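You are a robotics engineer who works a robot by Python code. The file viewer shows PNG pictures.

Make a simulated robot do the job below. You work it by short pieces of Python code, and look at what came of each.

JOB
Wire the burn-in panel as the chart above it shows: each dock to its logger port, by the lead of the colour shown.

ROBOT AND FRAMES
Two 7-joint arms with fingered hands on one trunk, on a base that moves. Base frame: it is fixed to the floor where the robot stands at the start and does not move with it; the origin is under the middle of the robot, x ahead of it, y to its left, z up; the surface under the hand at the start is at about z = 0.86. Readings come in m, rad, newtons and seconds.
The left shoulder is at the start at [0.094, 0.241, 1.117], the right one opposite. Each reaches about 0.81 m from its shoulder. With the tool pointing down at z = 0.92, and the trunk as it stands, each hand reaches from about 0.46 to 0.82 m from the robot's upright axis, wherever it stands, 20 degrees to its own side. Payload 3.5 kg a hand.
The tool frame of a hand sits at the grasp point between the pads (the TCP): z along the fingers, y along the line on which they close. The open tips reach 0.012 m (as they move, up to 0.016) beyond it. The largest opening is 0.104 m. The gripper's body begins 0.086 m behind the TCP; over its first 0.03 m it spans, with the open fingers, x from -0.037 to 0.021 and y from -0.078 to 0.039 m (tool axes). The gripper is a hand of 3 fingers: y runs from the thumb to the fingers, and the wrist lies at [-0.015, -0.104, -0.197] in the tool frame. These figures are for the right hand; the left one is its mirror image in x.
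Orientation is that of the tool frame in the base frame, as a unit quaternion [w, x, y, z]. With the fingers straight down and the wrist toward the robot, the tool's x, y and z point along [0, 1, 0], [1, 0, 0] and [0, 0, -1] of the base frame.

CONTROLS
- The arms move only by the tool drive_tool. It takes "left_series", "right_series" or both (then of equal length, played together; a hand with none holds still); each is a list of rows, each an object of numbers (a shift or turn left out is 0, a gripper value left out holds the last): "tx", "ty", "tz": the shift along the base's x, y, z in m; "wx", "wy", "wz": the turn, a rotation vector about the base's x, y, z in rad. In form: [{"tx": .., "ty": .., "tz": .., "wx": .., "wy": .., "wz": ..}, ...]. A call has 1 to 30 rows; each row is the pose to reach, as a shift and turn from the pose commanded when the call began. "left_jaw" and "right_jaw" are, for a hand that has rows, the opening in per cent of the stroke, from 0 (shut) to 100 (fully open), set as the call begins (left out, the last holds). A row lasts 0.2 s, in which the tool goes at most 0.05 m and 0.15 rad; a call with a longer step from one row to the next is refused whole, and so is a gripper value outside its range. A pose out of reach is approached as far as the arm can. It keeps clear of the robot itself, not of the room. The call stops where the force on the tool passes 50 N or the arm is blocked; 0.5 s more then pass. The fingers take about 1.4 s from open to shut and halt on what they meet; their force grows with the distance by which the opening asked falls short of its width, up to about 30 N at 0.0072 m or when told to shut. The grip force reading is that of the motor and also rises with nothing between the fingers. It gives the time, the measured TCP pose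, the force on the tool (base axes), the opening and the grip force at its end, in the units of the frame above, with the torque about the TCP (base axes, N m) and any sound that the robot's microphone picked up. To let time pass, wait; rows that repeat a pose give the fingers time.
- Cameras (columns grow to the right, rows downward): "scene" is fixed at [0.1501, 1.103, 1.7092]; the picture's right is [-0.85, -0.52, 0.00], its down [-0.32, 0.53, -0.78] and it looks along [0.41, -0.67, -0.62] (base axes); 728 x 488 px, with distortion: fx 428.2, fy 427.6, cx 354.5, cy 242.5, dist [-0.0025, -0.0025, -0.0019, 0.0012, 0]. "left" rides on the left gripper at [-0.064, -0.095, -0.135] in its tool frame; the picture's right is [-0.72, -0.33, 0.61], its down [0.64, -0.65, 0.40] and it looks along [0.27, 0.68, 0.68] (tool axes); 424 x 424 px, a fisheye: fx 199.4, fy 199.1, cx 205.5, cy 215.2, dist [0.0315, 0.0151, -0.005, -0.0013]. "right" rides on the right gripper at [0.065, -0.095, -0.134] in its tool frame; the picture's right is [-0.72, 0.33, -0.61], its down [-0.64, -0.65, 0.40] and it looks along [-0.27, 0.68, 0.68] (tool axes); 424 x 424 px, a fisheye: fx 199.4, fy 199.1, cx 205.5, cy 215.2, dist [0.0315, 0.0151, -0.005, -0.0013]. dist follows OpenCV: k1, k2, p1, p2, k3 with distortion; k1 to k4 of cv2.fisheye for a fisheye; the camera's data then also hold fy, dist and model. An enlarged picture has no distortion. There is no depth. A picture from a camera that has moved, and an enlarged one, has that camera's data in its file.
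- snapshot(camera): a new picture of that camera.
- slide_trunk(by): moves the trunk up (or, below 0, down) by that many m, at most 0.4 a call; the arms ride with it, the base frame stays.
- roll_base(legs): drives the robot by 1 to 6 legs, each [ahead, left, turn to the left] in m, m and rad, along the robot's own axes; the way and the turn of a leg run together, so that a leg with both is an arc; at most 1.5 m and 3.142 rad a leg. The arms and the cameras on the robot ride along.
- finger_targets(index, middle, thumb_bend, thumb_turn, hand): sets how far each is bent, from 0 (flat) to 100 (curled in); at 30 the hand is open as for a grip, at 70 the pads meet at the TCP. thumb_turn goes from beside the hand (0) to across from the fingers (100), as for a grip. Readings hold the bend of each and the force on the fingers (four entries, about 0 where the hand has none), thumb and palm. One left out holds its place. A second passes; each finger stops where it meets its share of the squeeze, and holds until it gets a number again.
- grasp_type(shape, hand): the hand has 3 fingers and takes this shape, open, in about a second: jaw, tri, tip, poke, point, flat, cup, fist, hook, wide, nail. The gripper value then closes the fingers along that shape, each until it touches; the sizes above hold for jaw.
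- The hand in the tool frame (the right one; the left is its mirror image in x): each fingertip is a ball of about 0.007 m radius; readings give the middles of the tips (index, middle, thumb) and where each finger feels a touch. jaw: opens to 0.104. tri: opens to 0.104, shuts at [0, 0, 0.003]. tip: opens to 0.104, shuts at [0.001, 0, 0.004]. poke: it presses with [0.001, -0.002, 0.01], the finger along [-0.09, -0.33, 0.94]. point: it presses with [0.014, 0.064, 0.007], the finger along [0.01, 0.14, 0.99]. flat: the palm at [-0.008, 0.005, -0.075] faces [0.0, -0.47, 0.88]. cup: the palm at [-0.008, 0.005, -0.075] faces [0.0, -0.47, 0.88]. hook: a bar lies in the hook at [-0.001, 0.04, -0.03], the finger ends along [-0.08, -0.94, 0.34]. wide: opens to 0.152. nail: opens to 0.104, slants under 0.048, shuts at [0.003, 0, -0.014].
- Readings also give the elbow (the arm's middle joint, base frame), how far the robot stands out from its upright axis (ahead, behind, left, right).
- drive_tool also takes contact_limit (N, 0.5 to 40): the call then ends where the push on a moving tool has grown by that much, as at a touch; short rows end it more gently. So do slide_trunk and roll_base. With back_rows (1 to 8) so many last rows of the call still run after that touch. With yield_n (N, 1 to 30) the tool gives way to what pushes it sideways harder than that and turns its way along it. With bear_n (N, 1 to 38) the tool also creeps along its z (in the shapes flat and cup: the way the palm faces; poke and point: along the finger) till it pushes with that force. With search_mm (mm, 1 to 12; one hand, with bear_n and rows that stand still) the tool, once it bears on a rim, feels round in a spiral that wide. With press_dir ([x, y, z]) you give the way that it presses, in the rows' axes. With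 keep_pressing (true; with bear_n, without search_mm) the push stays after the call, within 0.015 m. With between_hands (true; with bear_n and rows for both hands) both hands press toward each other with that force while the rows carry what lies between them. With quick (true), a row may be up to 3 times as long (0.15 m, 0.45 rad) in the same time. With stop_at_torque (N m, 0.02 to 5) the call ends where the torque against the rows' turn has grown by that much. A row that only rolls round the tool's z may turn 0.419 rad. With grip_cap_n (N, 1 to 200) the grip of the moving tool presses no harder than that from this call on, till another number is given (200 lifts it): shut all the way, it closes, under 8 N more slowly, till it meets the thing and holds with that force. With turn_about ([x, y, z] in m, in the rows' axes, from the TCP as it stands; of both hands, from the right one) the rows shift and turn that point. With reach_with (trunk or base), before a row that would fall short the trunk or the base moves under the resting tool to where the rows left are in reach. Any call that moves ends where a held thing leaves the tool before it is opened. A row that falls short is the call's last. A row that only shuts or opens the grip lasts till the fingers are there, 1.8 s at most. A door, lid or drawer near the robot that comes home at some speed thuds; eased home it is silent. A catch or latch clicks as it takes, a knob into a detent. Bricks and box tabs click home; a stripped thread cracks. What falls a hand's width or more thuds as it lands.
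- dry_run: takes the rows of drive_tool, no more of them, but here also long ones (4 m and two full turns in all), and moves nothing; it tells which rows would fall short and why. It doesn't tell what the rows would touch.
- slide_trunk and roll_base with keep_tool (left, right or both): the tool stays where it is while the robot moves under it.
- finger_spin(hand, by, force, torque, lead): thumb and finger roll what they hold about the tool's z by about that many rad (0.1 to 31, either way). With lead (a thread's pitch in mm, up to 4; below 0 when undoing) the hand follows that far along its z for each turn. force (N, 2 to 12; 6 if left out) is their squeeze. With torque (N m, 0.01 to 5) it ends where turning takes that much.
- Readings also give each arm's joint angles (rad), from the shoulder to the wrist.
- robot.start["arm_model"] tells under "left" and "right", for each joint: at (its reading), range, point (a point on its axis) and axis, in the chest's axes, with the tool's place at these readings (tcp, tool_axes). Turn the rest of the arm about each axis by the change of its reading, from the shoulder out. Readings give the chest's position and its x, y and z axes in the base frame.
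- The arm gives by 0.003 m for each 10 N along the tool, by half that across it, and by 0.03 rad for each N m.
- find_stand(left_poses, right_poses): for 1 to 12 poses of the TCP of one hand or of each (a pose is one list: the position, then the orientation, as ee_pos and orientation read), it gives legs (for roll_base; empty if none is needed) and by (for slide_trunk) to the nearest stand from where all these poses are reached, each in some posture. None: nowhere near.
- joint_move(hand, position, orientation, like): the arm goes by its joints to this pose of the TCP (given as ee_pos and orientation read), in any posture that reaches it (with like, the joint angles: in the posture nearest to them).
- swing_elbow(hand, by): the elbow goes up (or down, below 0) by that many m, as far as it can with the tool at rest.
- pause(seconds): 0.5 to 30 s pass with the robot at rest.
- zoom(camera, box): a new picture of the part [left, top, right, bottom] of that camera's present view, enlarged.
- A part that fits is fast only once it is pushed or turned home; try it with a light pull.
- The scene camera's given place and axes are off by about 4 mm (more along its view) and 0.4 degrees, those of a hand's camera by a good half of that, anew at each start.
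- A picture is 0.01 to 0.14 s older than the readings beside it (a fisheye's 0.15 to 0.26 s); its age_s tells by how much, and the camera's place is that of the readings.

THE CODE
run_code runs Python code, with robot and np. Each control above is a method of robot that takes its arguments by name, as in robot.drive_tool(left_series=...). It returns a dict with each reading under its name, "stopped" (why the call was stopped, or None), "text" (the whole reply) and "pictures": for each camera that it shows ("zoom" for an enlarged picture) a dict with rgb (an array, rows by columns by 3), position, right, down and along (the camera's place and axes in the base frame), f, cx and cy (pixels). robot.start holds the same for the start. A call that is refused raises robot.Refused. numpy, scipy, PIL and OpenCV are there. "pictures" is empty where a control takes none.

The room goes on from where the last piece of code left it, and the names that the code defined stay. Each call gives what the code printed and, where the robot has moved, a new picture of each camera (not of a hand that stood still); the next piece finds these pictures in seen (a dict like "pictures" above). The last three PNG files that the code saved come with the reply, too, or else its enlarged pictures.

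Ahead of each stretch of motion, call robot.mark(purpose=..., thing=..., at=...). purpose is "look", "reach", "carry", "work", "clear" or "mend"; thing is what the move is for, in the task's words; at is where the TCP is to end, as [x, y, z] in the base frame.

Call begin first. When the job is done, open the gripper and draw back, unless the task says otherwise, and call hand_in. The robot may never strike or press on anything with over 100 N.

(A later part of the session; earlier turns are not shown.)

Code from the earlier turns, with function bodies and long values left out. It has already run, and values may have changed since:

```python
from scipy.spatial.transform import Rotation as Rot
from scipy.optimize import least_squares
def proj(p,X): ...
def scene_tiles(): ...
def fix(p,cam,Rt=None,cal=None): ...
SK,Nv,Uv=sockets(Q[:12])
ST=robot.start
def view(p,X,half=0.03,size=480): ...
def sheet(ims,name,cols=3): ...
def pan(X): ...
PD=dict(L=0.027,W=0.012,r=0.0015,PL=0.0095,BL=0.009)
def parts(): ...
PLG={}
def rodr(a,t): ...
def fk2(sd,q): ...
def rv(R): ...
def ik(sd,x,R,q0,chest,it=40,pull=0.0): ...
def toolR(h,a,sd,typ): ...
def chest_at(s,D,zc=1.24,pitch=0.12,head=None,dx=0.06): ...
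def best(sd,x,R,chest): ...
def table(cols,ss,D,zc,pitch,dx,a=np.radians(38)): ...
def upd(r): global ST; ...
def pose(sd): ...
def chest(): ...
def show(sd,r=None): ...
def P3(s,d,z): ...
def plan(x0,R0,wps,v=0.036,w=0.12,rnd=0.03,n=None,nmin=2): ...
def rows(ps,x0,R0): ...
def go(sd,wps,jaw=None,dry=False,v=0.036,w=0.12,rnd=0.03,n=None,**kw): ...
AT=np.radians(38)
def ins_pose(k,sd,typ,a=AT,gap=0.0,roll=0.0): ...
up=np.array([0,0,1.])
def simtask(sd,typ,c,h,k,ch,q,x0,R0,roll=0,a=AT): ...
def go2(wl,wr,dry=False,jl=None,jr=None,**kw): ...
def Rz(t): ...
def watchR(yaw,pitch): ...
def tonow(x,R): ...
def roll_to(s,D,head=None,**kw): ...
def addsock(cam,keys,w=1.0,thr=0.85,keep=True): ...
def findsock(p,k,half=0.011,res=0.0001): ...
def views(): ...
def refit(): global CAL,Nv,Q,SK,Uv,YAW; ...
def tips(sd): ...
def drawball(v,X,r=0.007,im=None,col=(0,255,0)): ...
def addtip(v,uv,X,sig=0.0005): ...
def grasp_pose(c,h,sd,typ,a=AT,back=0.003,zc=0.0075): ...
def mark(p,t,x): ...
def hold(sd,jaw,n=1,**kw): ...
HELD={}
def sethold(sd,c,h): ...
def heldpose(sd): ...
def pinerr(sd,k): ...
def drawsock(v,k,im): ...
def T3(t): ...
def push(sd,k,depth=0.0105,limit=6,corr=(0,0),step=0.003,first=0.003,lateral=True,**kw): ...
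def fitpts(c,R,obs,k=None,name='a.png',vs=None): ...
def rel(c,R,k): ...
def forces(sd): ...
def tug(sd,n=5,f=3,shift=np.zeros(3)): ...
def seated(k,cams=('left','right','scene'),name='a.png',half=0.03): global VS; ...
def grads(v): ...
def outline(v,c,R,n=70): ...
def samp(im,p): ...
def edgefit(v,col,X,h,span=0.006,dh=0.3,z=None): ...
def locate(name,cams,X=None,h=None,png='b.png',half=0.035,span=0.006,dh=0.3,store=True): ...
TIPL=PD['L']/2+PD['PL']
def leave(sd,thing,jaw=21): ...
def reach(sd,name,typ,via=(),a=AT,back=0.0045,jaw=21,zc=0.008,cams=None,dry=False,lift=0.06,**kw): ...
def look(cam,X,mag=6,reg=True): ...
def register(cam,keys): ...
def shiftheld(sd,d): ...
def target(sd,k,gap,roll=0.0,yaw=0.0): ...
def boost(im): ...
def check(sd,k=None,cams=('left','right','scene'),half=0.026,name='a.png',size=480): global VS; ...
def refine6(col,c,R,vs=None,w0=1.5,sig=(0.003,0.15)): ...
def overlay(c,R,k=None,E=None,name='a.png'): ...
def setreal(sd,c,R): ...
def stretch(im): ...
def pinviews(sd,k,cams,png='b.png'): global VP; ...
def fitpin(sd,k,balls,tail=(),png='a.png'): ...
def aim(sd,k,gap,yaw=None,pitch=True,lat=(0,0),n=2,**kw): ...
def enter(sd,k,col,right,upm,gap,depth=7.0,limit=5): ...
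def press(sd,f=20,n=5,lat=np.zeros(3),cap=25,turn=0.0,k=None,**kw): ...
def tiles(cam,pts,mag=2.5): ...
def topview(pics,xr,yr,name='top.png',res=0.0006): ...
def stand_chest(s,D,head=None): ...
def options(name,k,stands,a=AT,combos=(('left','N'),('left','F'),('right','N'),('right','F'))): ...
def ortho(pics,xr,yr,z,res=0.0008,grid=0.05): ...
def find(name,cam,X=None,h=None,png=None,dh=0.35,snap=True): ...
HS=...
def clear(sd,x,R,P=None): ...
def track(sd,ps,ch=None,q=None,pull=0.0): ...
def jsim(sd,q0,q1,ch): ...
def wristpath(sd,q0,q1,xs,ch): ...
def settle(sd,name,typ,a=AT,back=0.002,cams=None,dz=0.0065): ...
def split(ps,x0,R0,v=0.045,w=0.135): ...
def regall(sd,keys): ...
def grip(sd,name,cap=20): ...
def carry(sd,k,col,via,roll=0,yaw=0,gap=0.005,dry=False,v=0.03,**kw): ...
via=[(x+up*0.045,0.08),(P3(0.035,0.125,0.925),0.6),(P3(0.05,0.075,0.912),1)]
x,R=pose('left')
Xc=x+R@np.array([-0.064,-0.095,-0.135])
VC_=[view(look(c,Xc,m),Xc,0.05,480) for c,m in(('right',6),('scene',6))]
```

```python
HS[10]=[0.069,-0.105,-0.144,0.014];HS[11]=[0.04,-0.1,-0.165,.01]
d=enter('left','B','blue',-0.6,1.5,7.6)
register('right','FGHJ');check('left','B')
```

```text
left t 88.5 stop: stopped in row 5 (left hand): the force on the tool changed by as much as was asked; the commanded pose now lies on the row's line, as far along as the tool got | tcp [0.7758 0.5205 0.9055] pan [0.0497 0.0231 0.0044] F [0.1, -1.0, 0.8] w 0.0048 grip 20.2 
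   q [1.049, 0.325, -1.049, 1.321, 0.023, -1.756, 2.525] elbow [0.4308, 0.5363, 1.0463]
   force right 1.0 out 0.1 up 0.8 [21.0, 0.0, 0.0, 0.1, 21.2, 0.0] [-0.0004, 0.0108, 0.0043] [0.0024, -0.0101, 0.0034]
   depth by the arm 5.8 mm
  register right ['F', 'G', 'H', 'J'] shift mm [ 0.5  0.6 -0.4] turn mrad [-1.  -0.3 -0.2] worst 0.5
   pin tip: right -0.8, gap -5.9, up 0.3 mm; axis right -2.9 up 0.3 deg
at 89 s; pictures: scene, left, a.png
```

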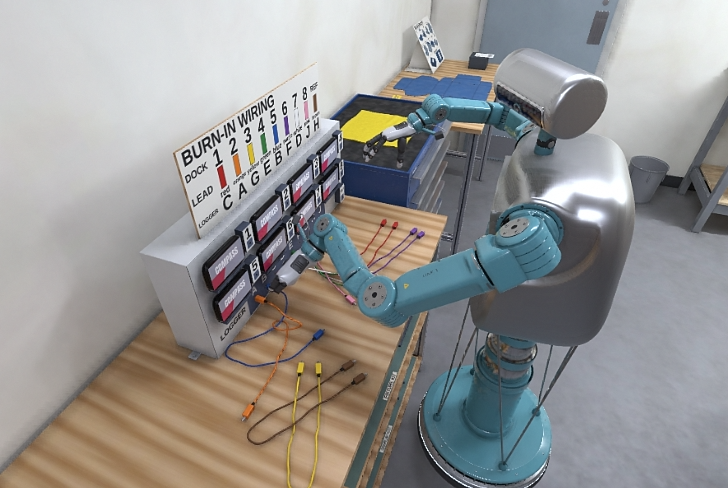

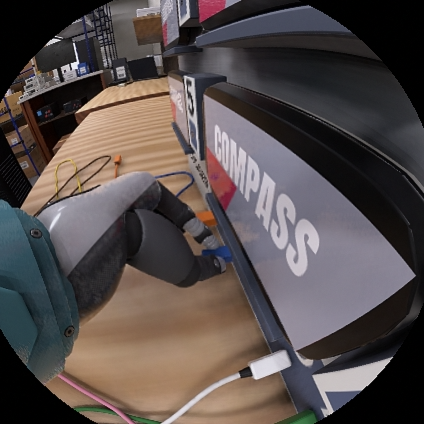

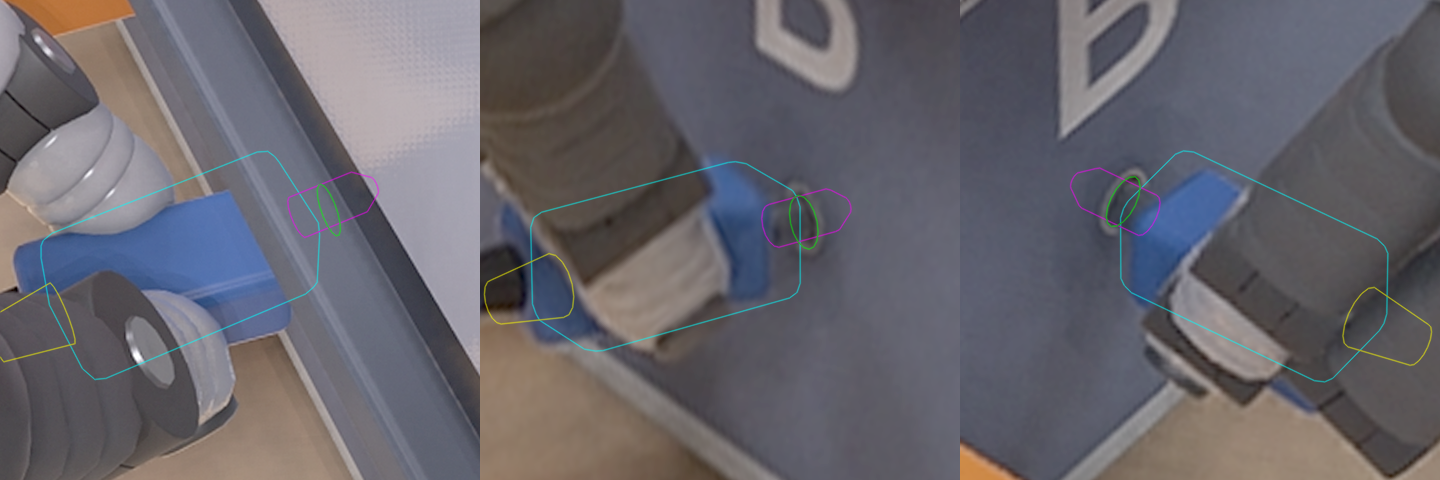

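```python
ok=press('left',19,n=6,lat=Uv*0.0012);print(ok,ST['left_wrist_torque'])
if ok: tug('left',n=4,f=2)
register('right','FGHJ');seated('B',('right','scene'))
```

```text
left t 90.1 stop: None | tcp [0.783  0.5198 0.9064] pan [0.0516 0.0162 0.0053] F [-10.4, -0.4, 2.2] w 0.0047 grip 25.1 
   q [1.066, 0.298, -1.045, 1.264, 0.023, -1.737, 2.513] elbow [0.436, 0.5268, 1.0474]
   ! heard: snap
   force right -1.4 out 10.3 up 2.2 [26.6, 0.0, 0.0, 0.0, 26.4, 0.0] [-0.0004, 0.0108, 0.0043] [0.0024, -0.0101, 0.0034]
   went 7.0 mm
True [0.01, 0.04, 0.0]
left t 91.4 stop: None | tcp [0.7807 0.5187 0.905 ] pan [0.0523 0.0186 0.0039] F [1.7, -1.0, 0.0] w 0.0037 grip 13.8 
   q [1.054, 0.311, -1.044, 1.295, 0.017, -1.744, 2.519] elbow [0.4334, 0.529, 1.046]
   force right 1.3 out -1.5 up 0.0 [17.3, 0.1, 0.1, 0.0, 18.2, 0.0] [-0.0011, 0.0105, 0.0039] [0.0, -0.0113, 0.0026]
   mean [-0.81, -0.38, 0.19]
  register right ['F', 'G', 'H', 'J'] shift mm [ 0.5  0.5 -0.4] turn mrad [-1.3 -0.4 -0.1] worst 0.5
at 91 s; pictures: scene, left, a.png
```

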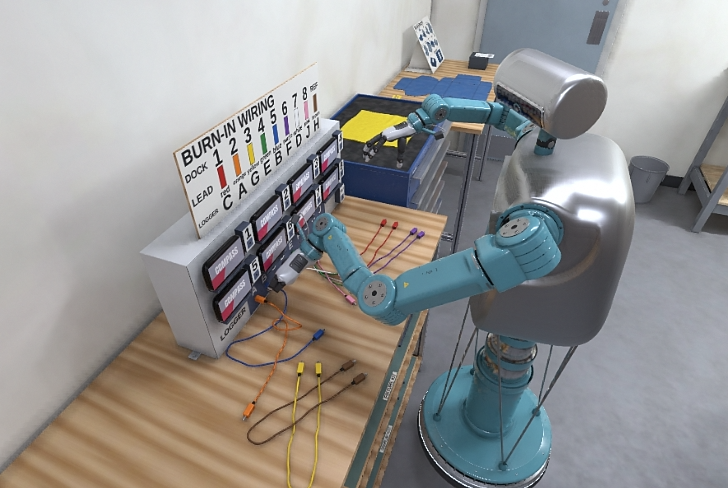

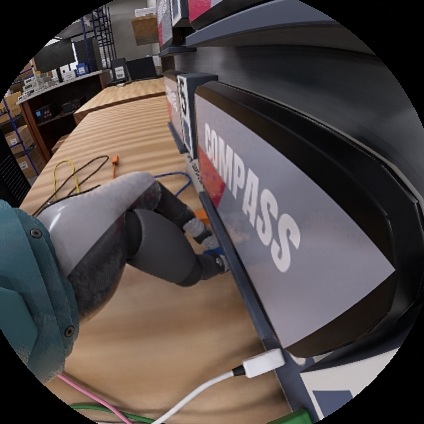

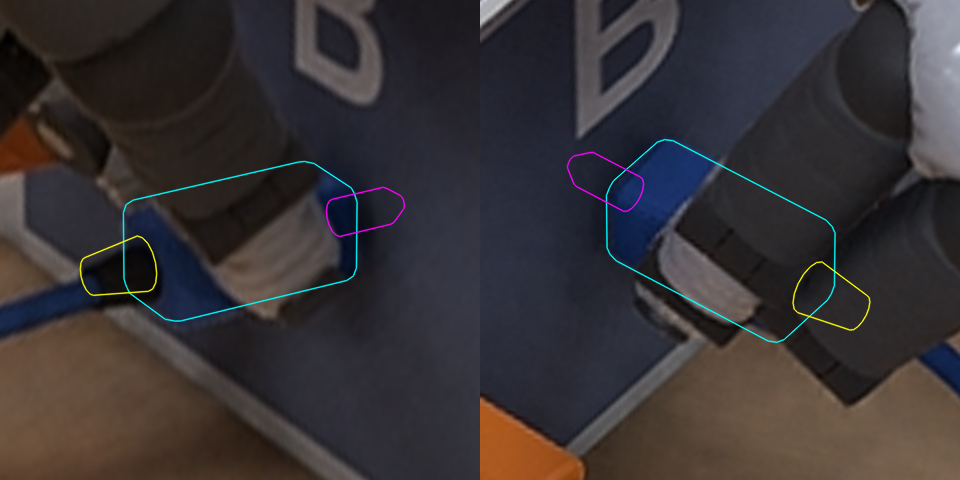

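```python
X=np.array([0.61,0.30,0.87]);X2=np.array([0.76,0.32,0.87])
VS=[view(look('right',X,4),X,0.07,600),view(look('right',X2,4),X2,0.07,600)];sheet(VS,'a.png')
ims=find('red1','right')+find('red2','right')
```

```text
red1 right [0.685  0.0632 0.867 ] -81.1 deg, err 0.04, edges 1.00
   red2 right [0.6443 0.0561 0.867 ] -82.7 deg, err 0.05, edges 1.00
at 91 s; pictures: a.png
```

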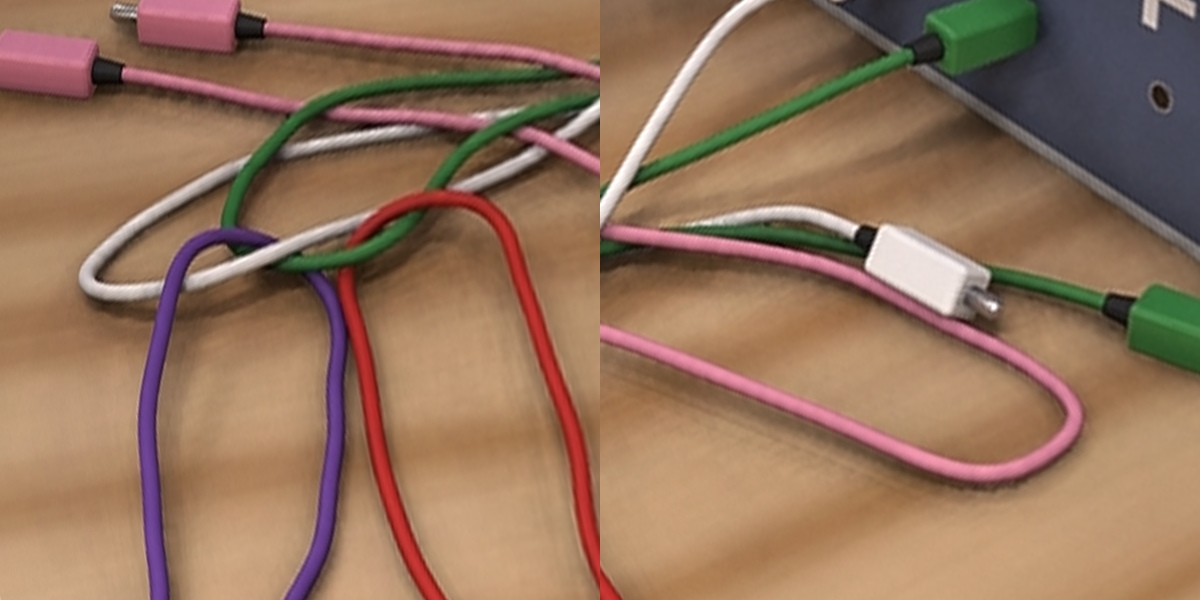

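```python
def over(sd,name,typ,via=(),a=AT,back=0.002,lift=0.06,dry=False,jaw=21,slide=0.0):
    "free move to 8 mm above the grasp"
    xg,Rg=grasp_pose(*PLG[name],sd,typ,a,back+slide,0.009);x0,R0=pose(sd);w=rv(Rg@R0.T)
    W=[(p,Rot.from_rotvec(w*f).as_matrix()@R0 if np.isscalar(f) else f) for p,f in via]+[(xg+up*lift,Rg),(xg+up*0.008,Rg)]
    ps=split(plan(x0,R0,W,rnd=0.04),x0,R0,w=0.148)
    if dry: print(len(ps),robot.dry_run(**{sd+'_series':rows(ps,x0,R0)})['text'][:260]);return track(sd,ps)
    mark('reach','plug of the %s lead'%name[:-1],xg)
    upd(robot.drive_tool(**{sd+'_series':rows(ps,x0,R0),sd+'_jaw':jaw}));show(sd)
def letgo(sd,thing):
    x,R=pose(sd);mark('clear',thing,x-R[:,2]*0.045);hold(sd,21);x,R=pose(sd);return (x-R[:,2]*0.045,0)
x,R=pose('left');via=[(x-R[:,2]*0.045,0),(P3(0.2,0.15,0.98),0.45)]
q=over('left','red1','F',via,dry=True)
```

```text
19 every row is in reach
left fingertips at the last pose, as now bent (base frame): [[0.694, 0.066, 0.879], [0.675, 0.11, 0.924], [0.673, 0.063, 0.88]]
  track: err 0.0000 margin 0.09 (end 0.41) elbow z 1.032 panel 0.016 bench 0.019 [ 1.04  0.01 -1.43  1.47  0.26 -0.97  1.81]
at 91 s; pictures: scene
```

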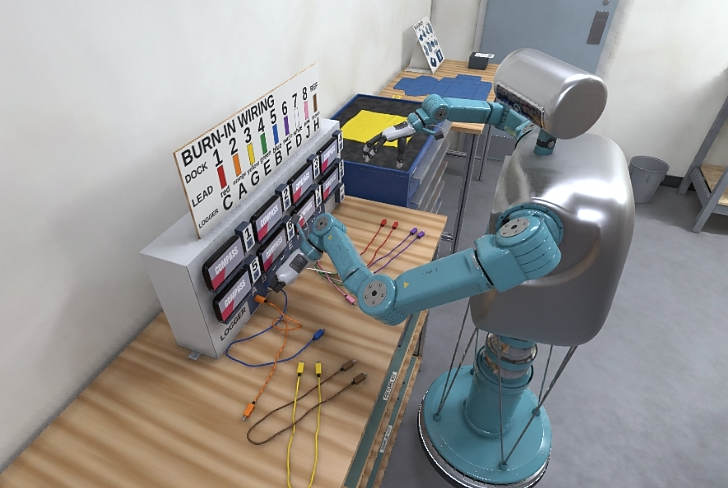

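```python
AF=np.radians(40)
v0=letgo('left','blue plug in port B')
over('left','red1','F',[v0,(P3(0.2,0.15,0.98),0.45)],a=AF)
settle('left','red1','F',a=AF,cams=('left','right'))
seated('B',('scene',),'b.png')
```

```text
left t 92.9 stop: None | tcp [0.7782 0.5197 0.9064] pan [0.0509 0.0209 0.0053] F [-0.3, 0.6, 0.4] w 0.0222 grip 0.1 
   q [1.054, 0.311, -1.044, 1.297, 0.017, -1.747, 2.519] elbow [0.4334, 0.529, 1.046]
   fingers [0.1, 0.0, 0.0, 0.1, 0.1, 0.1] [[0.0006, 0.0178, 0.004], [0.0088, -0.004, -0.0513], [0.0001, -0.0194, 0.0028]]
left t 97.2 stop: None | tcp [0.6858 0.0668 0.8786] pan [ 0.4806  0.1912 -0.0225] F [1.2, -0.2, 0.4] w 0.0218 grip 0.1 
   q [1.031, 0.021, -1.431, 1.475, 0.243, -0.932, 1.831] elbow [0.4423, 0.4411, 1.0284]
left t 98.0 stop: None | tcp [0.6851 0.0676 0.8731] pan [ 0.4797  0.1918 -0.028 ] F [-0.3, 0.1, 0.5] w 0.0218 grip 0.0 
   q [1.016, 0.021, -1.435, 1.461, 0.225, -0.916, 1.833] elbow [0.4396, 0.4396, 1.0235]
   tips z [0.8697 0.8709]
at 98 s; pictures: scene, left, a.png, b.png
```

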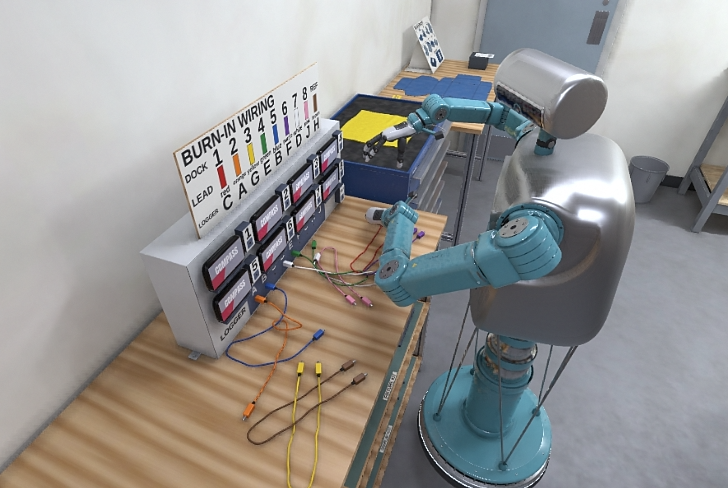

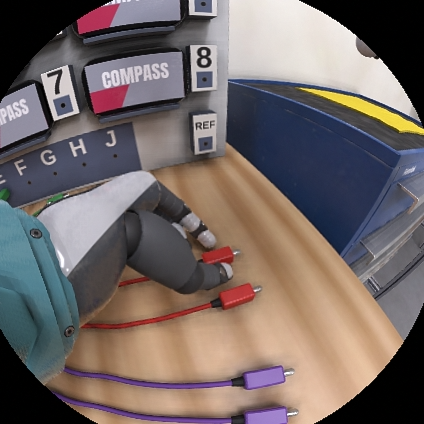

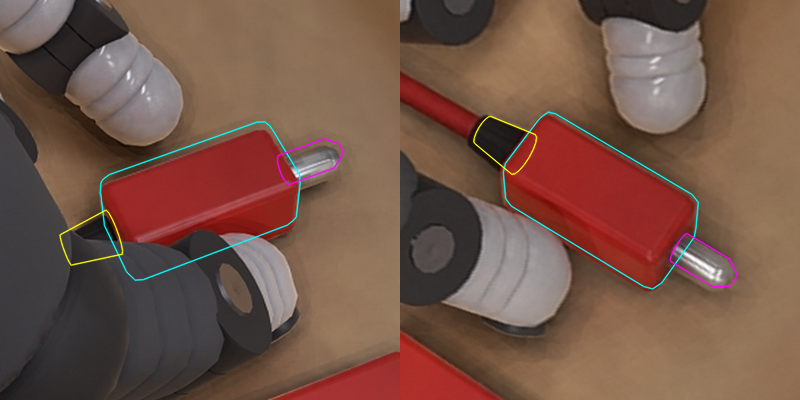

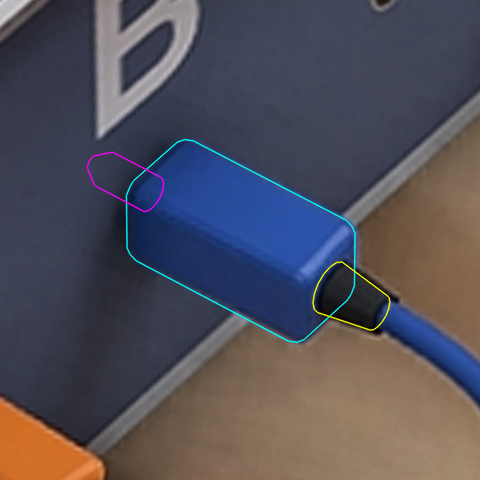

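```python
def touch(sd,d=0.003):
    upd(robot.drive_tool(**{sd+'_series':[T3(-up*d*0.6),T3(-up*d)]},contact_limit=2.5));show(sd);print('   tips z',tips(sd)[[0,2],2])
touch('left',0.003)
if grip('left','red1'):
    x,R=pose('left')
    via=[(x+up*0.05,0.05),(P3(0.39,0.125,0.97),0.6),(P3(0.22,0.095,0.965),1),(P3(0.105,0.075,0.935),1)]
    carry('left','C','red',via,yaw=0.03,gap=0.006,dry=True)
check('left',None,('left','right'))
```

```text
left t 99.0 stop: stopped in row 2 (left hand): the force on the tool changed by as much as was asked; the commanded pose now lies on the row's line, as far along as the tool got | tcp [0.685  0.0677 0.873 ] pan [ 0.4796  0.1919 -0.0281] F [0.0, -0.2, 0.7] w 0.0218 grip 0.0 
   q [1.016, 0.021, -1.431, 1.461, 0.227, -0.916, 1.829] elbow [0.4396, 0.4396, 1.0235]
   tips z [0.8696 0.8708]
left t 100.1 stop: None | tcp [0.6851 0.0679 0.8727] pan [ 0.4794  0.1917 -0.0284] F [-0.4, -0.4, 1.0] w 0.0086 grip 9.2 
   q [1.014, 0.021, -1.433, 1.461, 0.227, -0.916, 1.831] elbow [0.4396, 0.4396, 1.0235]
   fingers [11.8, 0.1, 0.0, 0.0, 12.3, 0.0] [[-0.0016, 0.0113, 0.0042], [0.0087, -0.0026, -0.0502], [-0.0014, -0.0121, 0.0028]]
held at [ 0.0001 -0.0004  0.0073]
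   square grip
25 every row is in reach
left fingertips at the last pose, as now bent (base frame): [[0.775, 0.479, 0.903], [0.737, 0.457, 0.938], [0.779, 0.457, 0.904]]
  track: err 0.0287 margin 0.00 (end 0.26) elbow z 0.987 panel 0.023 bench 0.023 [ 0.84  0.07 -0.71  1.32 -0.42 -1.75  2.31]
at 100 s; pictures: scene, left, a.png
```

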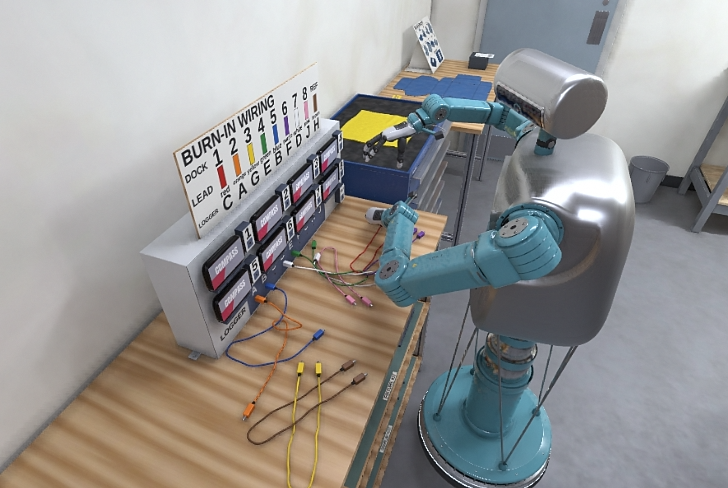

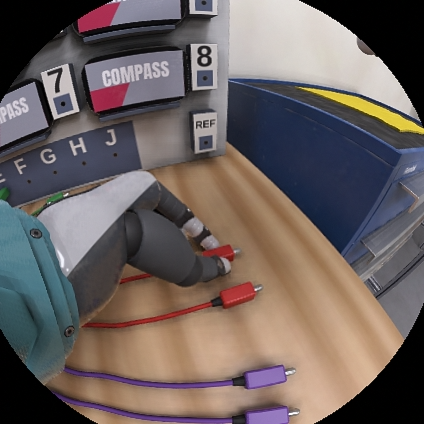

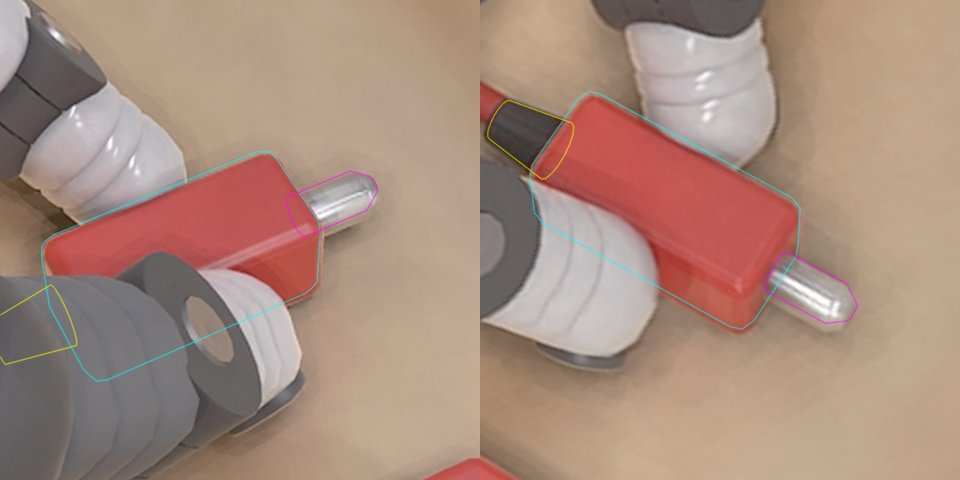

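```python
via=[(x+up*0.05,0.03),(P3(0.38,0.135,0.97),0.35),(P3(0.22,0.105,0.965),0.8),(P3(0.105,0.075,0.935),1)]
carry('left','C','red',via,yaw=0.03,gap=0.006,dry=True)
carry('left','C','red',via,yaw=0.03,gap=0.006)
register('right','FGHJ');register('left','56F');check('left','C')
```

```text
22 every row is in reach
left fingertips at the last pose, as now bent (base frame): [[0.775, 0.479, 0.903], [0.737, 0.457, 0.938], [0.779, 0.457, 0.904]]
  track: err 0.0017 margin 0.00 (end 0.20) elbow z 1.026 panel 0.023 bench 0.024 [ 1.01  0.21 -1.04  1.32 -0.09 -1.81  2.55]
left t 104.7 stop: None | tcp [0.7743 0.4667 0.9065] pan [0.1024 0.034  0.0054] F [0.7, -0.6, -0.3] w 0.0082 grip 8.4 
   q [1.002, 0.204, -1.023, 1.321, -0.101, -1.808, 2.538] elbow [0.4333, 0.5, 1.0327]
   force right 0.7 out -0.6 up -0.3 [8.0, 0.1, 0.0, 0.0, 8.0, 0.1] [-0.0016, 0.0113, 0.0042] [-0.0014, -0.0121, 0.0028]
  register right ['F', 'G', 'H', 'J'] shift mm [ 0.5  0.4 -0.4] turn mrad [-1.3 -0.3 -0.4] worst 0.6
  register left ['5', 'F'] shift mm [ 1.9  3.8 -0.3] turn mrad [ 1.1 -0.5 -0. ] worst 0.0
   pin tip: right 1.8, gap 5.9, up -0.3 mm; axis right -1.8 up -0.1 deg
at 105 s; pictures: scene, left, a.png
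```

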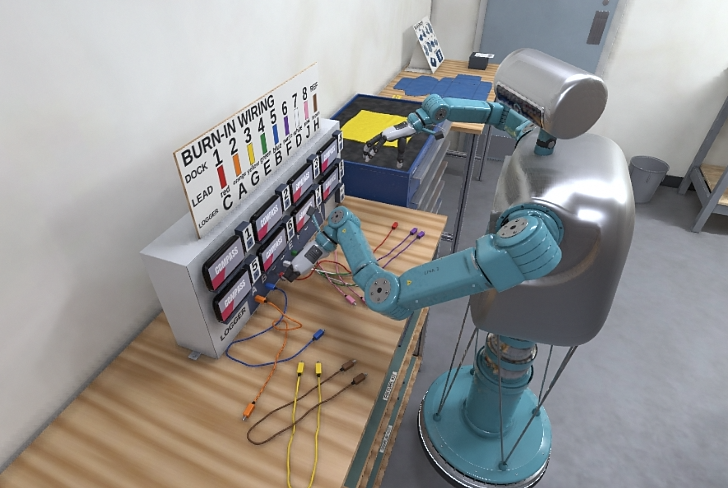

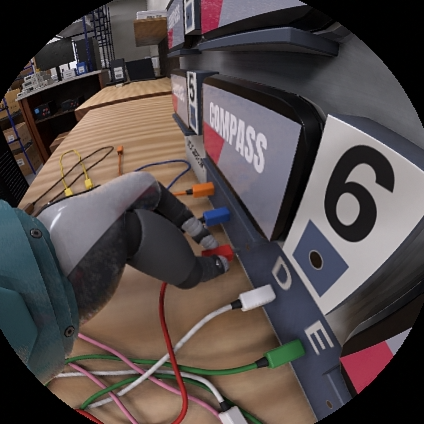

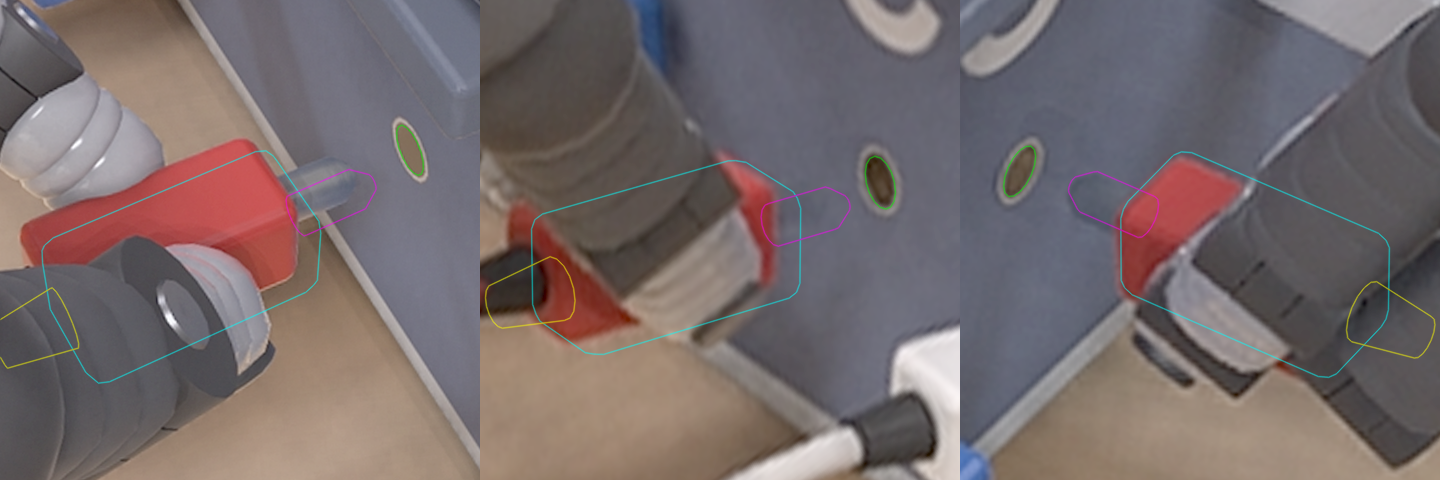

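```python
def offs(sd,k,ds):
    c,R=heldpose(sd);X=c+R[:,0]*0.016
    f=lambda t:np.r_[np.concatenate([(proj(v,X+t)-proj(v,X)-d)/4 for v,d in zip(VS,ds) if d is not None]),t/0.003]
    s=least_squares(f,np.zeros(3),x_scale=0.001);shiftheld(sd,s.x);print('   res',s.fun[:-3].round(1));pinerr(sd,k)
    c,R=heldpose(sd);t=(c+R[:,0]*TIPL-SK[k])*1000;return t@Uv,t[2],-t@Nv
o=offs('left','C',[(-19,-12),(-22,-10),(-5,4)])
d=enter('left','C','red',*o)
register('right','FGHJ');check('left','C')
```

```text
res [ 0.3 -0.5  0.8 -0.4  0.9  0.9]
   pin tip: right -0.1, gap 7.1, up 0.6 mm; axis right -1.8 up -0.1 deg
left t 106.5 stop: stopped in row 5 (left hand): the force on the tool changed by as much as was asked; the commanded pose now lies on the row's line, as far along as the tool got | tcp [0.7842 0.4699 0.9059] pan [0.101  0.0237 0.0048] F [-0.9, 0.8, 0.3] w 0.01 grip 15.8 
   q [1.021, 0.183, -1.014, 1.255, -0.103, -1.773, 2.529] elbow [0.4371, 0.4929, 1.0376]
   force right -0.9 out 0.7 up 0.3 [15.2, 0.0, 0.0, 0.0, 13.8, 0.0] [-0.0025, 0.0114, 0.004] [0.0004, -0.0115, 0.002]
   depth by the arm 3.2 mm
  register right ['F', 'G', 'H', 'J'] shift mm [ 0.5  0.5 -0.4] turn mrad [-1.1 -0.3 -0.3] worst 0.6
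   pin tip: right -1.6, gap -3.2, up -0.0 mm; axis right -1.9 up -0.1 deg
at 107 s; pictures: scene, left, a.png
```

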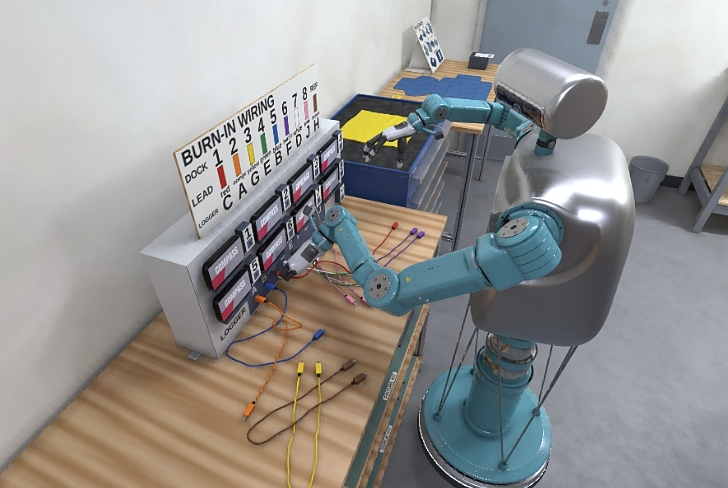

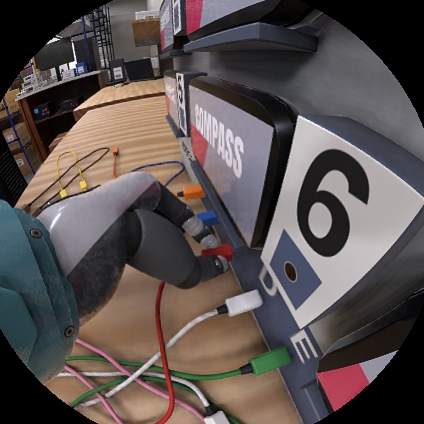

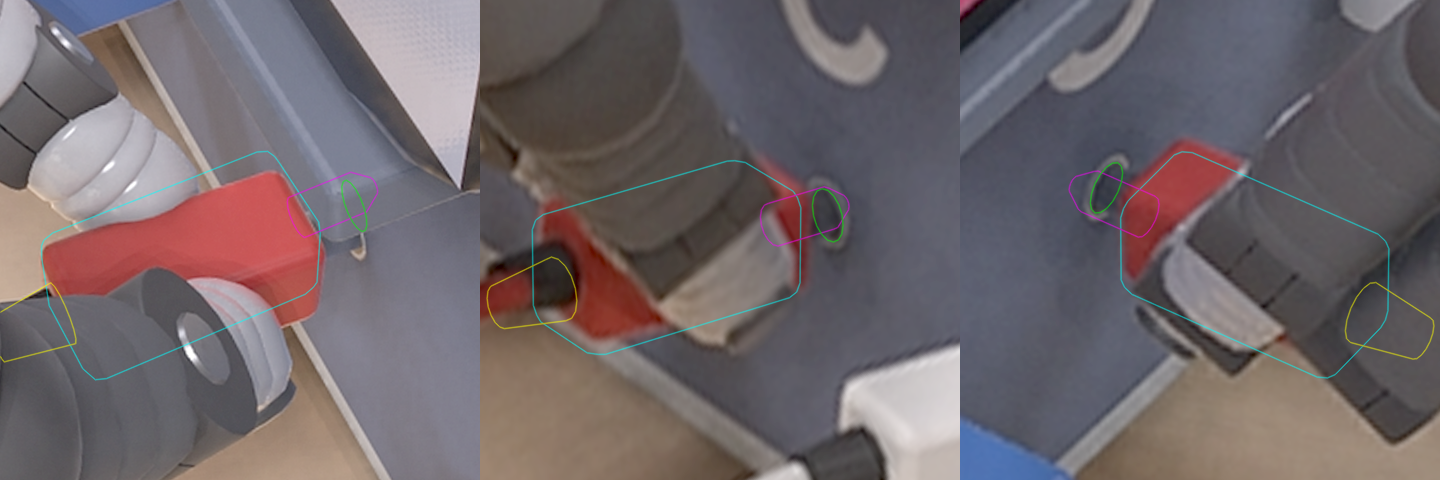

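```python
ok=press('left',19,n=6,lat=Uv*0.0006);print(ok,ST['left_wrist_torque'])
if ok: tug('left',n=4,f=2.5)
register('right','FGHJ');seated('C',('right','scene'),'b.png')
T0=[fix(p,'scene') for p in scene_tiles()];topview(T0,(0.40,0.88),(-0.08,0.95),'a.png',0.0008)
```

```text
left t 108.4 stop: None | tcp [0.7925 0.4701 0.9054] pan [0.1022 0.0155 0.0043] F [-10.4, -0.4, 1.6] w 0.0091 grip 24.6 
   q [1.04, 0.159, -1.011, 1.192, -0.103, -1.742, 2.522] elbow [0.4444, 0.4877, 1.04]
   ! heard: snap
   force right -1.4 out 10.3 up 1.6 [25.3, 0.0, 0.0, 0.0, 24.6, 0.1] [-0.0012, 0.0121, 0.0045] [0.0011, -0.0107, 0.0022]
   went 8.2 mm
True [-0.01, 0.02, 0.07]
left t 109.7 stop: None | tcp [0.7894 0.4693 0.9047] pan [0.1025 0.0187 0.0036] F [5.3, 0.9, -0.6] w 0.009 grip 25.3 
   q [1.025, 0.171, -1.009, 1.229, -0.11, -1.754, 2.524] elbow [0.444, 0.49, 1.0373]
   force right 0.0 out -5.4 up -0.6 [19.2, 0.0, 0.1, 0.0, 19.6, 0.1] [-0.0012, 0.0121, 0.0045] [-0.0023, -0.011, 0.0016]
   mean [0.47, 0.4, -0.24]
  register right ['F', 'G', 'H', 'J'] shift mm [1.2 0.8 0. ] turn mrad [-1.  -1.3 -0.6] worst 0.7
at 110 s; pictures: scene, left, b.png, a.png
```

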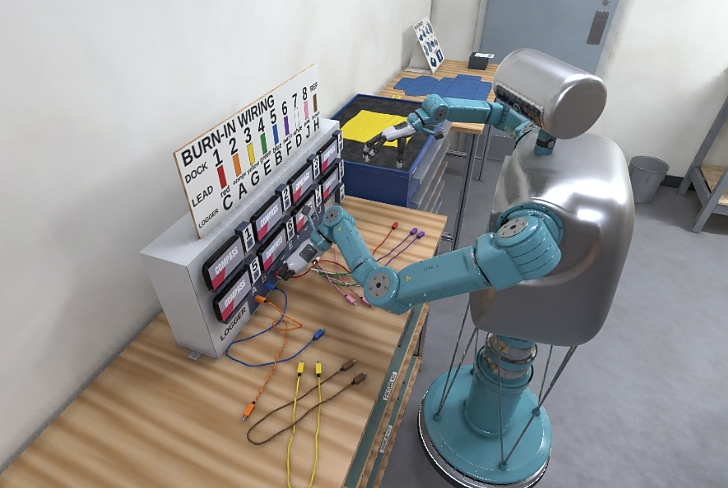

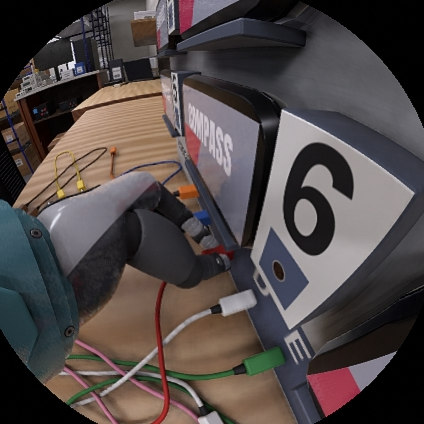

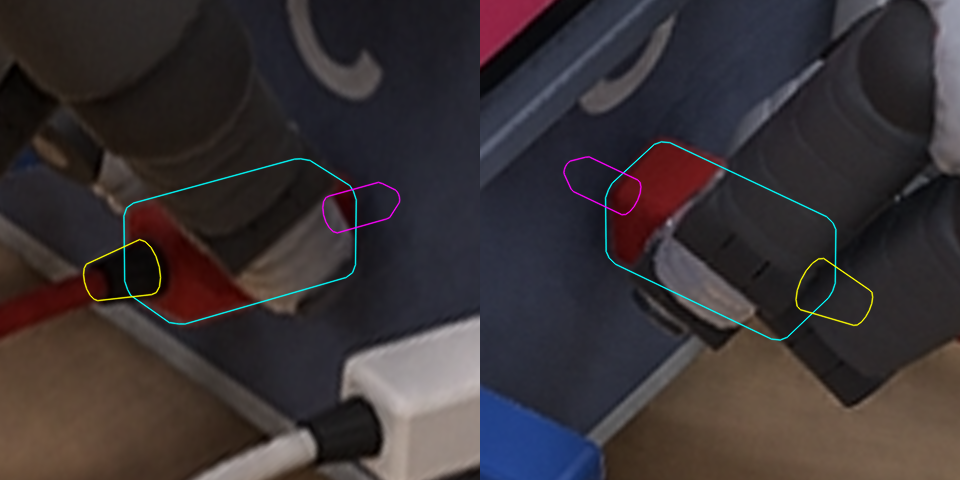

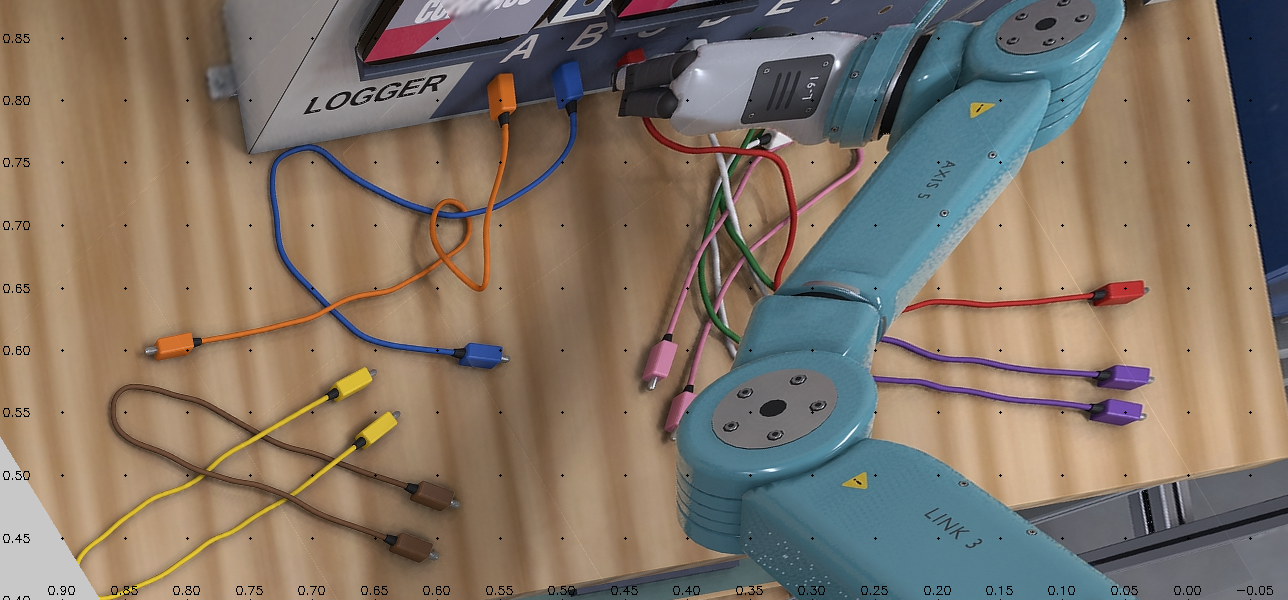

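```python
sheet(find('blue2','scene',(0.596,0.563),-95),'a.png')
x,R=pose('left');q=over('left','blue2','F',[(x-R[:,2]*0.05,0)],a=AF,dry=True)
def simins(sd,name,typ,k,a,q,roll=0,ch=None,mid=None):
    xg,Rg=grasp_pose(*PLG[name],sd,typ,a);xi,Ri=ins_pose(k,sd,typ,a,roll=roll)
    m=mid if mid is not None else (xg+xi-Nv*0.08)/2+up*0.03
    return track(sd,plan(xg,Rg,[(xg+up*0.05,Rg),(m,Rot.from_rotvec(rv(Ri@Rg.T)*0.55).as_matrix()@Rg),(xi-Nv*0.04,Ri),(xi+Nv*0.003,Ri)]),ch,q)
for roll in(0,-0.3,-0.6): simins('left','blue2','F','5',AF,q,roll)
for roll in(0,-0.3,-0.6): simins('left','red2','F','1',AF,[1.016, 0.021, -1.431, 1.461, 0.227, -0.916, 1.829],roll)
```

```text
blue2 scene [0.5949 0.5667 0.867 ] -97.1 deg, err 0.05, edges 1.00
21 every row is in reach
left fingertips at the last pose, as now bent (base frame): [[0.606, 0.566, 0.879], [0.599, 0.615, 0.921], [0.584, 0.569, 0.881]]
  track: err 0.0000 margin 0.10 (end 0.58) elbow z 1.028 panel 0.017 bench 0.018 [ 0.83  1.21 -1.07  1.47  2.29 -0.74 -0.41]
  track: err 0.0000 margin 0.08 (end 0.16) elbow z 1.094 panel 0.003 bench 0.024 [ 1.2   0.61 -1.11  1.65  0.25 -1.85  2.49]
  track: err 0.0000 margin 0.28 (end 0.34) elbow z 1.119 panel 0.003 bench 0.024 [ 1.26  0.74 -1.11  1.68  0.56 -1.67  2.64]
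  track: err 0.0000 margin 0.21 (end 0.28) elbow z 1.125 panel 0.003 bench 0.024 [ 1.3   0.86 -1.13  1.67  0.85 -1.42  2.72]
  track: err 0.0245 margin 0.00 (end 0.09) elbow z 1.018 panel 0.003 bench 0.025 [ 1.57  0.66 -1.3   1.67  0.55 -1.92  2.53]
  track: err 0.0065 margin 0.00 (end 0.08) elbow z 1.018 panel 0.003 bench 0.025 [ 1.29  0.62 -0.8   1.68  0.5  -1.93  2.4 ]
  track: err 0.0000 margin 0.06 (end 0.14) elbow z 1.018 panel 0.003 bench 0.023 [ 1.18  0.61 -0.53  1.65  0.63 -1.87  2.4 ]
at 110 s; pictures: scene, a.png
```

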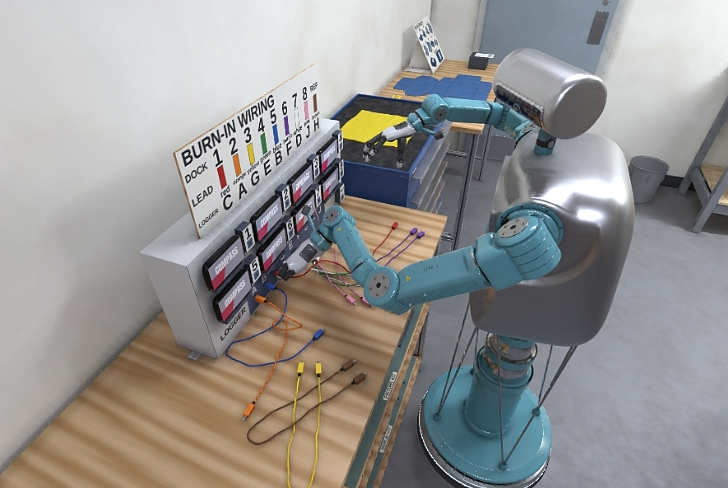

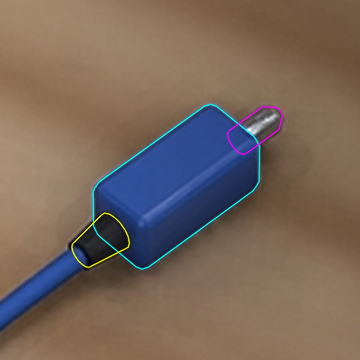

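```python
v0=letgo('left','red plug in port C')
over('left','blue2','F',[v0,(P3(0.04,0.15,0.975),0.45)],a=AF)
settle('left','blue2','F',a=AF,cams=('left','right'),dz=0.005)
seated('C',('scene',),'b.png')
```

```text
left t 111.3 stop: None | tcp [0.7892 0.4692 0.9052] pan [0.1025 0.0189 0.0041] F [0.5, -0.5, 0.6] w 0.0222 grip 0.1 
   q [1.026, 0.169, -1.009, 1.227, -0.11, -1.756, 2.524] elbow [0.444, 0.49, 1.0373]
   fingers [0.1, 0.0, 0.0, 0.0, 0.0, 0.1] [[0.0001, 0.0183, 0.0045], [0.0077, -0.0039, -0.0523], [0.0008, -0.0192, 0.0031]]
left t 115.9 stop: None | tcp [0.5957 0.5697 0.8804] pan [-0.0303  0.1918 -0.0207] F [-0.3, 0.8, -0.1] w 0.0229 grip 0.0 
   q [0.726, 1.19, -0.922, 1.473, 2.203, -0.777, -0.361] elbow [0.2462, 0.7012, 1.114]
left t 117.3 stop: stopped in row 3 (left hand): the force on the tool changed by as much as was asked; the commanded pose now lies on the row's line, as far along as the tool got | tcp [0.5952 0.5711 0.8729] pan [-0.0318  0.1921 -0.0282] F [-0.7, 0.5, 0.2] w 0.0222 grip 0.0 
   q [0.714, 1.169, -0.915, 1.442, 2.206, -0.785, -0.393] elbow [0.2456, 0.7006, 1.1077]
   tips z [0.8693 0.87  ]
at 117 s; pictures: scene, left, a.png, b.png
```

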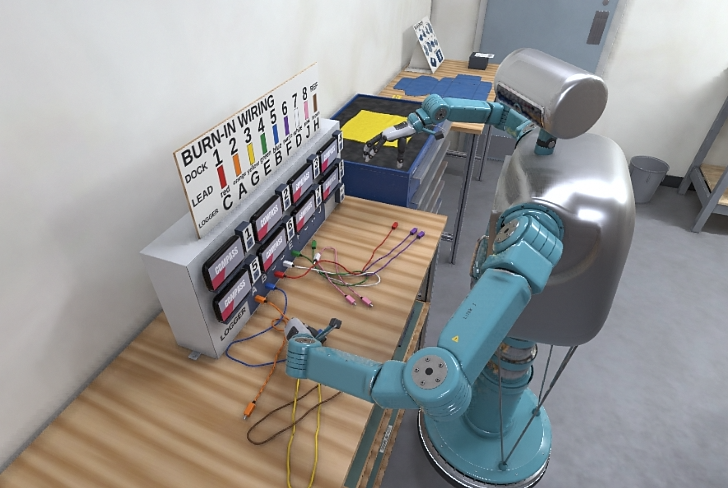

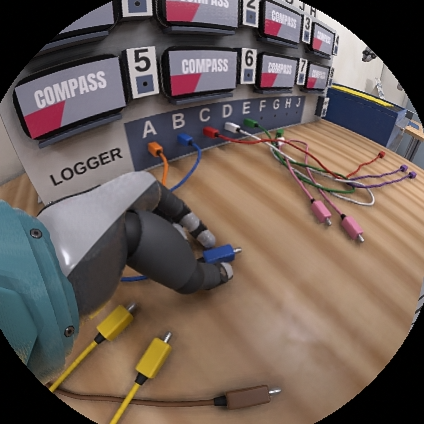

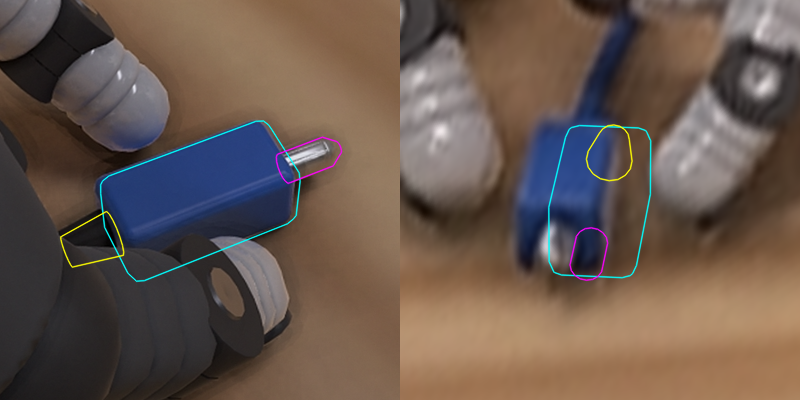

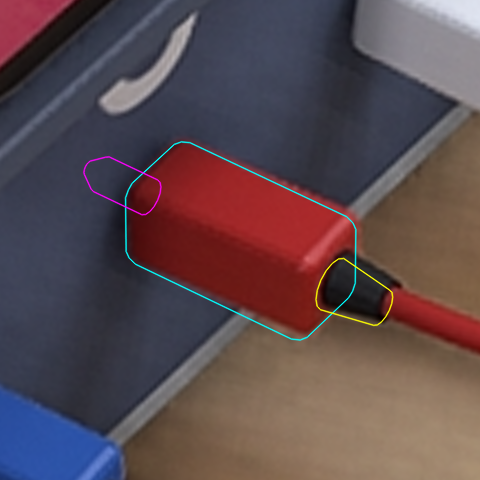

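```python
if grip('left','blue2'):
    x,R=pose('left')
    via=[(x+up*0.055,0.06),(P3(-0.015,0.15,0.985),0.6),(P3(-0.005,0.10,1.003),1)]
    carry('left','5','blue',via,yaw=0.03,gap=0.006,dry=True)
    carry('left','5','blue',via,yaw=0.03,gap=0.006)
    register('right','FGHJ712');register('left','12');check('left','5')
else: check('left',None,('left','right'))
```

```text
left t 118.4 stop: None | tcp [0.5951 0.5712 0.8727] pan [-0.0319  0.1922 -0.0284] F [-0.7, 0.0, 0.2] w 0.0086 grip 8.9 
   q [0.714, 1.169, -0.915, 1.442, 2.206, -0.785, -0.393] elbow [0.2456, 0.7006, 1.1077]
   fingers [12.9, 0.1, 0.0, 0.0, 13.4, 0.0] [[-0.0005, 0.01, 0.0047], [0.0089, -0.0041, -0.0487], [-0.0004, -0.0119, 0.0023]]
held at [ 0.0002 -0.001   0.0072]
   square grip
23 every row is in reach
left fingertips at the last pose, as now bent (base frame): [[0.736, 0.579, 0.999], [0.699, 0.557, 1.033], [0.74, 0.558, 1.0]]
  track: err 0.0004 margin 0.00 (end 0.08) elbow z 1.075 panel 0.021 bench 0.023 [ 1.12  0.59 -1.    1.71  0.17 -1.93  2.45]
left t 123.2 stop: None | tcp [0.7347 0.5683 1.0013] pan [-0.0046  0.0552  0.1002] F [0.6, -0.6, 0.6] w 0.0104 grip 9.2 
   q [1.1, 0.576, -0.97, 1.71, 0.141, -1.929, 2.429] elbow [0.407, 0.603, 1.0801]
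   force right 0.7 out -0.5 up 0.6 [7.8, 0.0, 0.0, 0.0, 7.8, 0.0] [-0.0012, 0.0113, 0.0037] [-0.0004, -0.0119, 0.0023]
  register right ['F', 'G', 'H', 'J', '7', '1', '2'] shift mm [2.5 1.2 0.6] turn mrad [-1.3 -1.3 -2.4] worst 0.5
  register left ['1'] shift mm [-0.4  0.3  0.3] turn mrad [0.2 0.  0.2] worst 0.0
   pin tip: right 0.5, gap 5.2, up -0.5 mm; axis right -1.6 up 0.0 deg
at 123 s; pictures: scene, left, a.png
```

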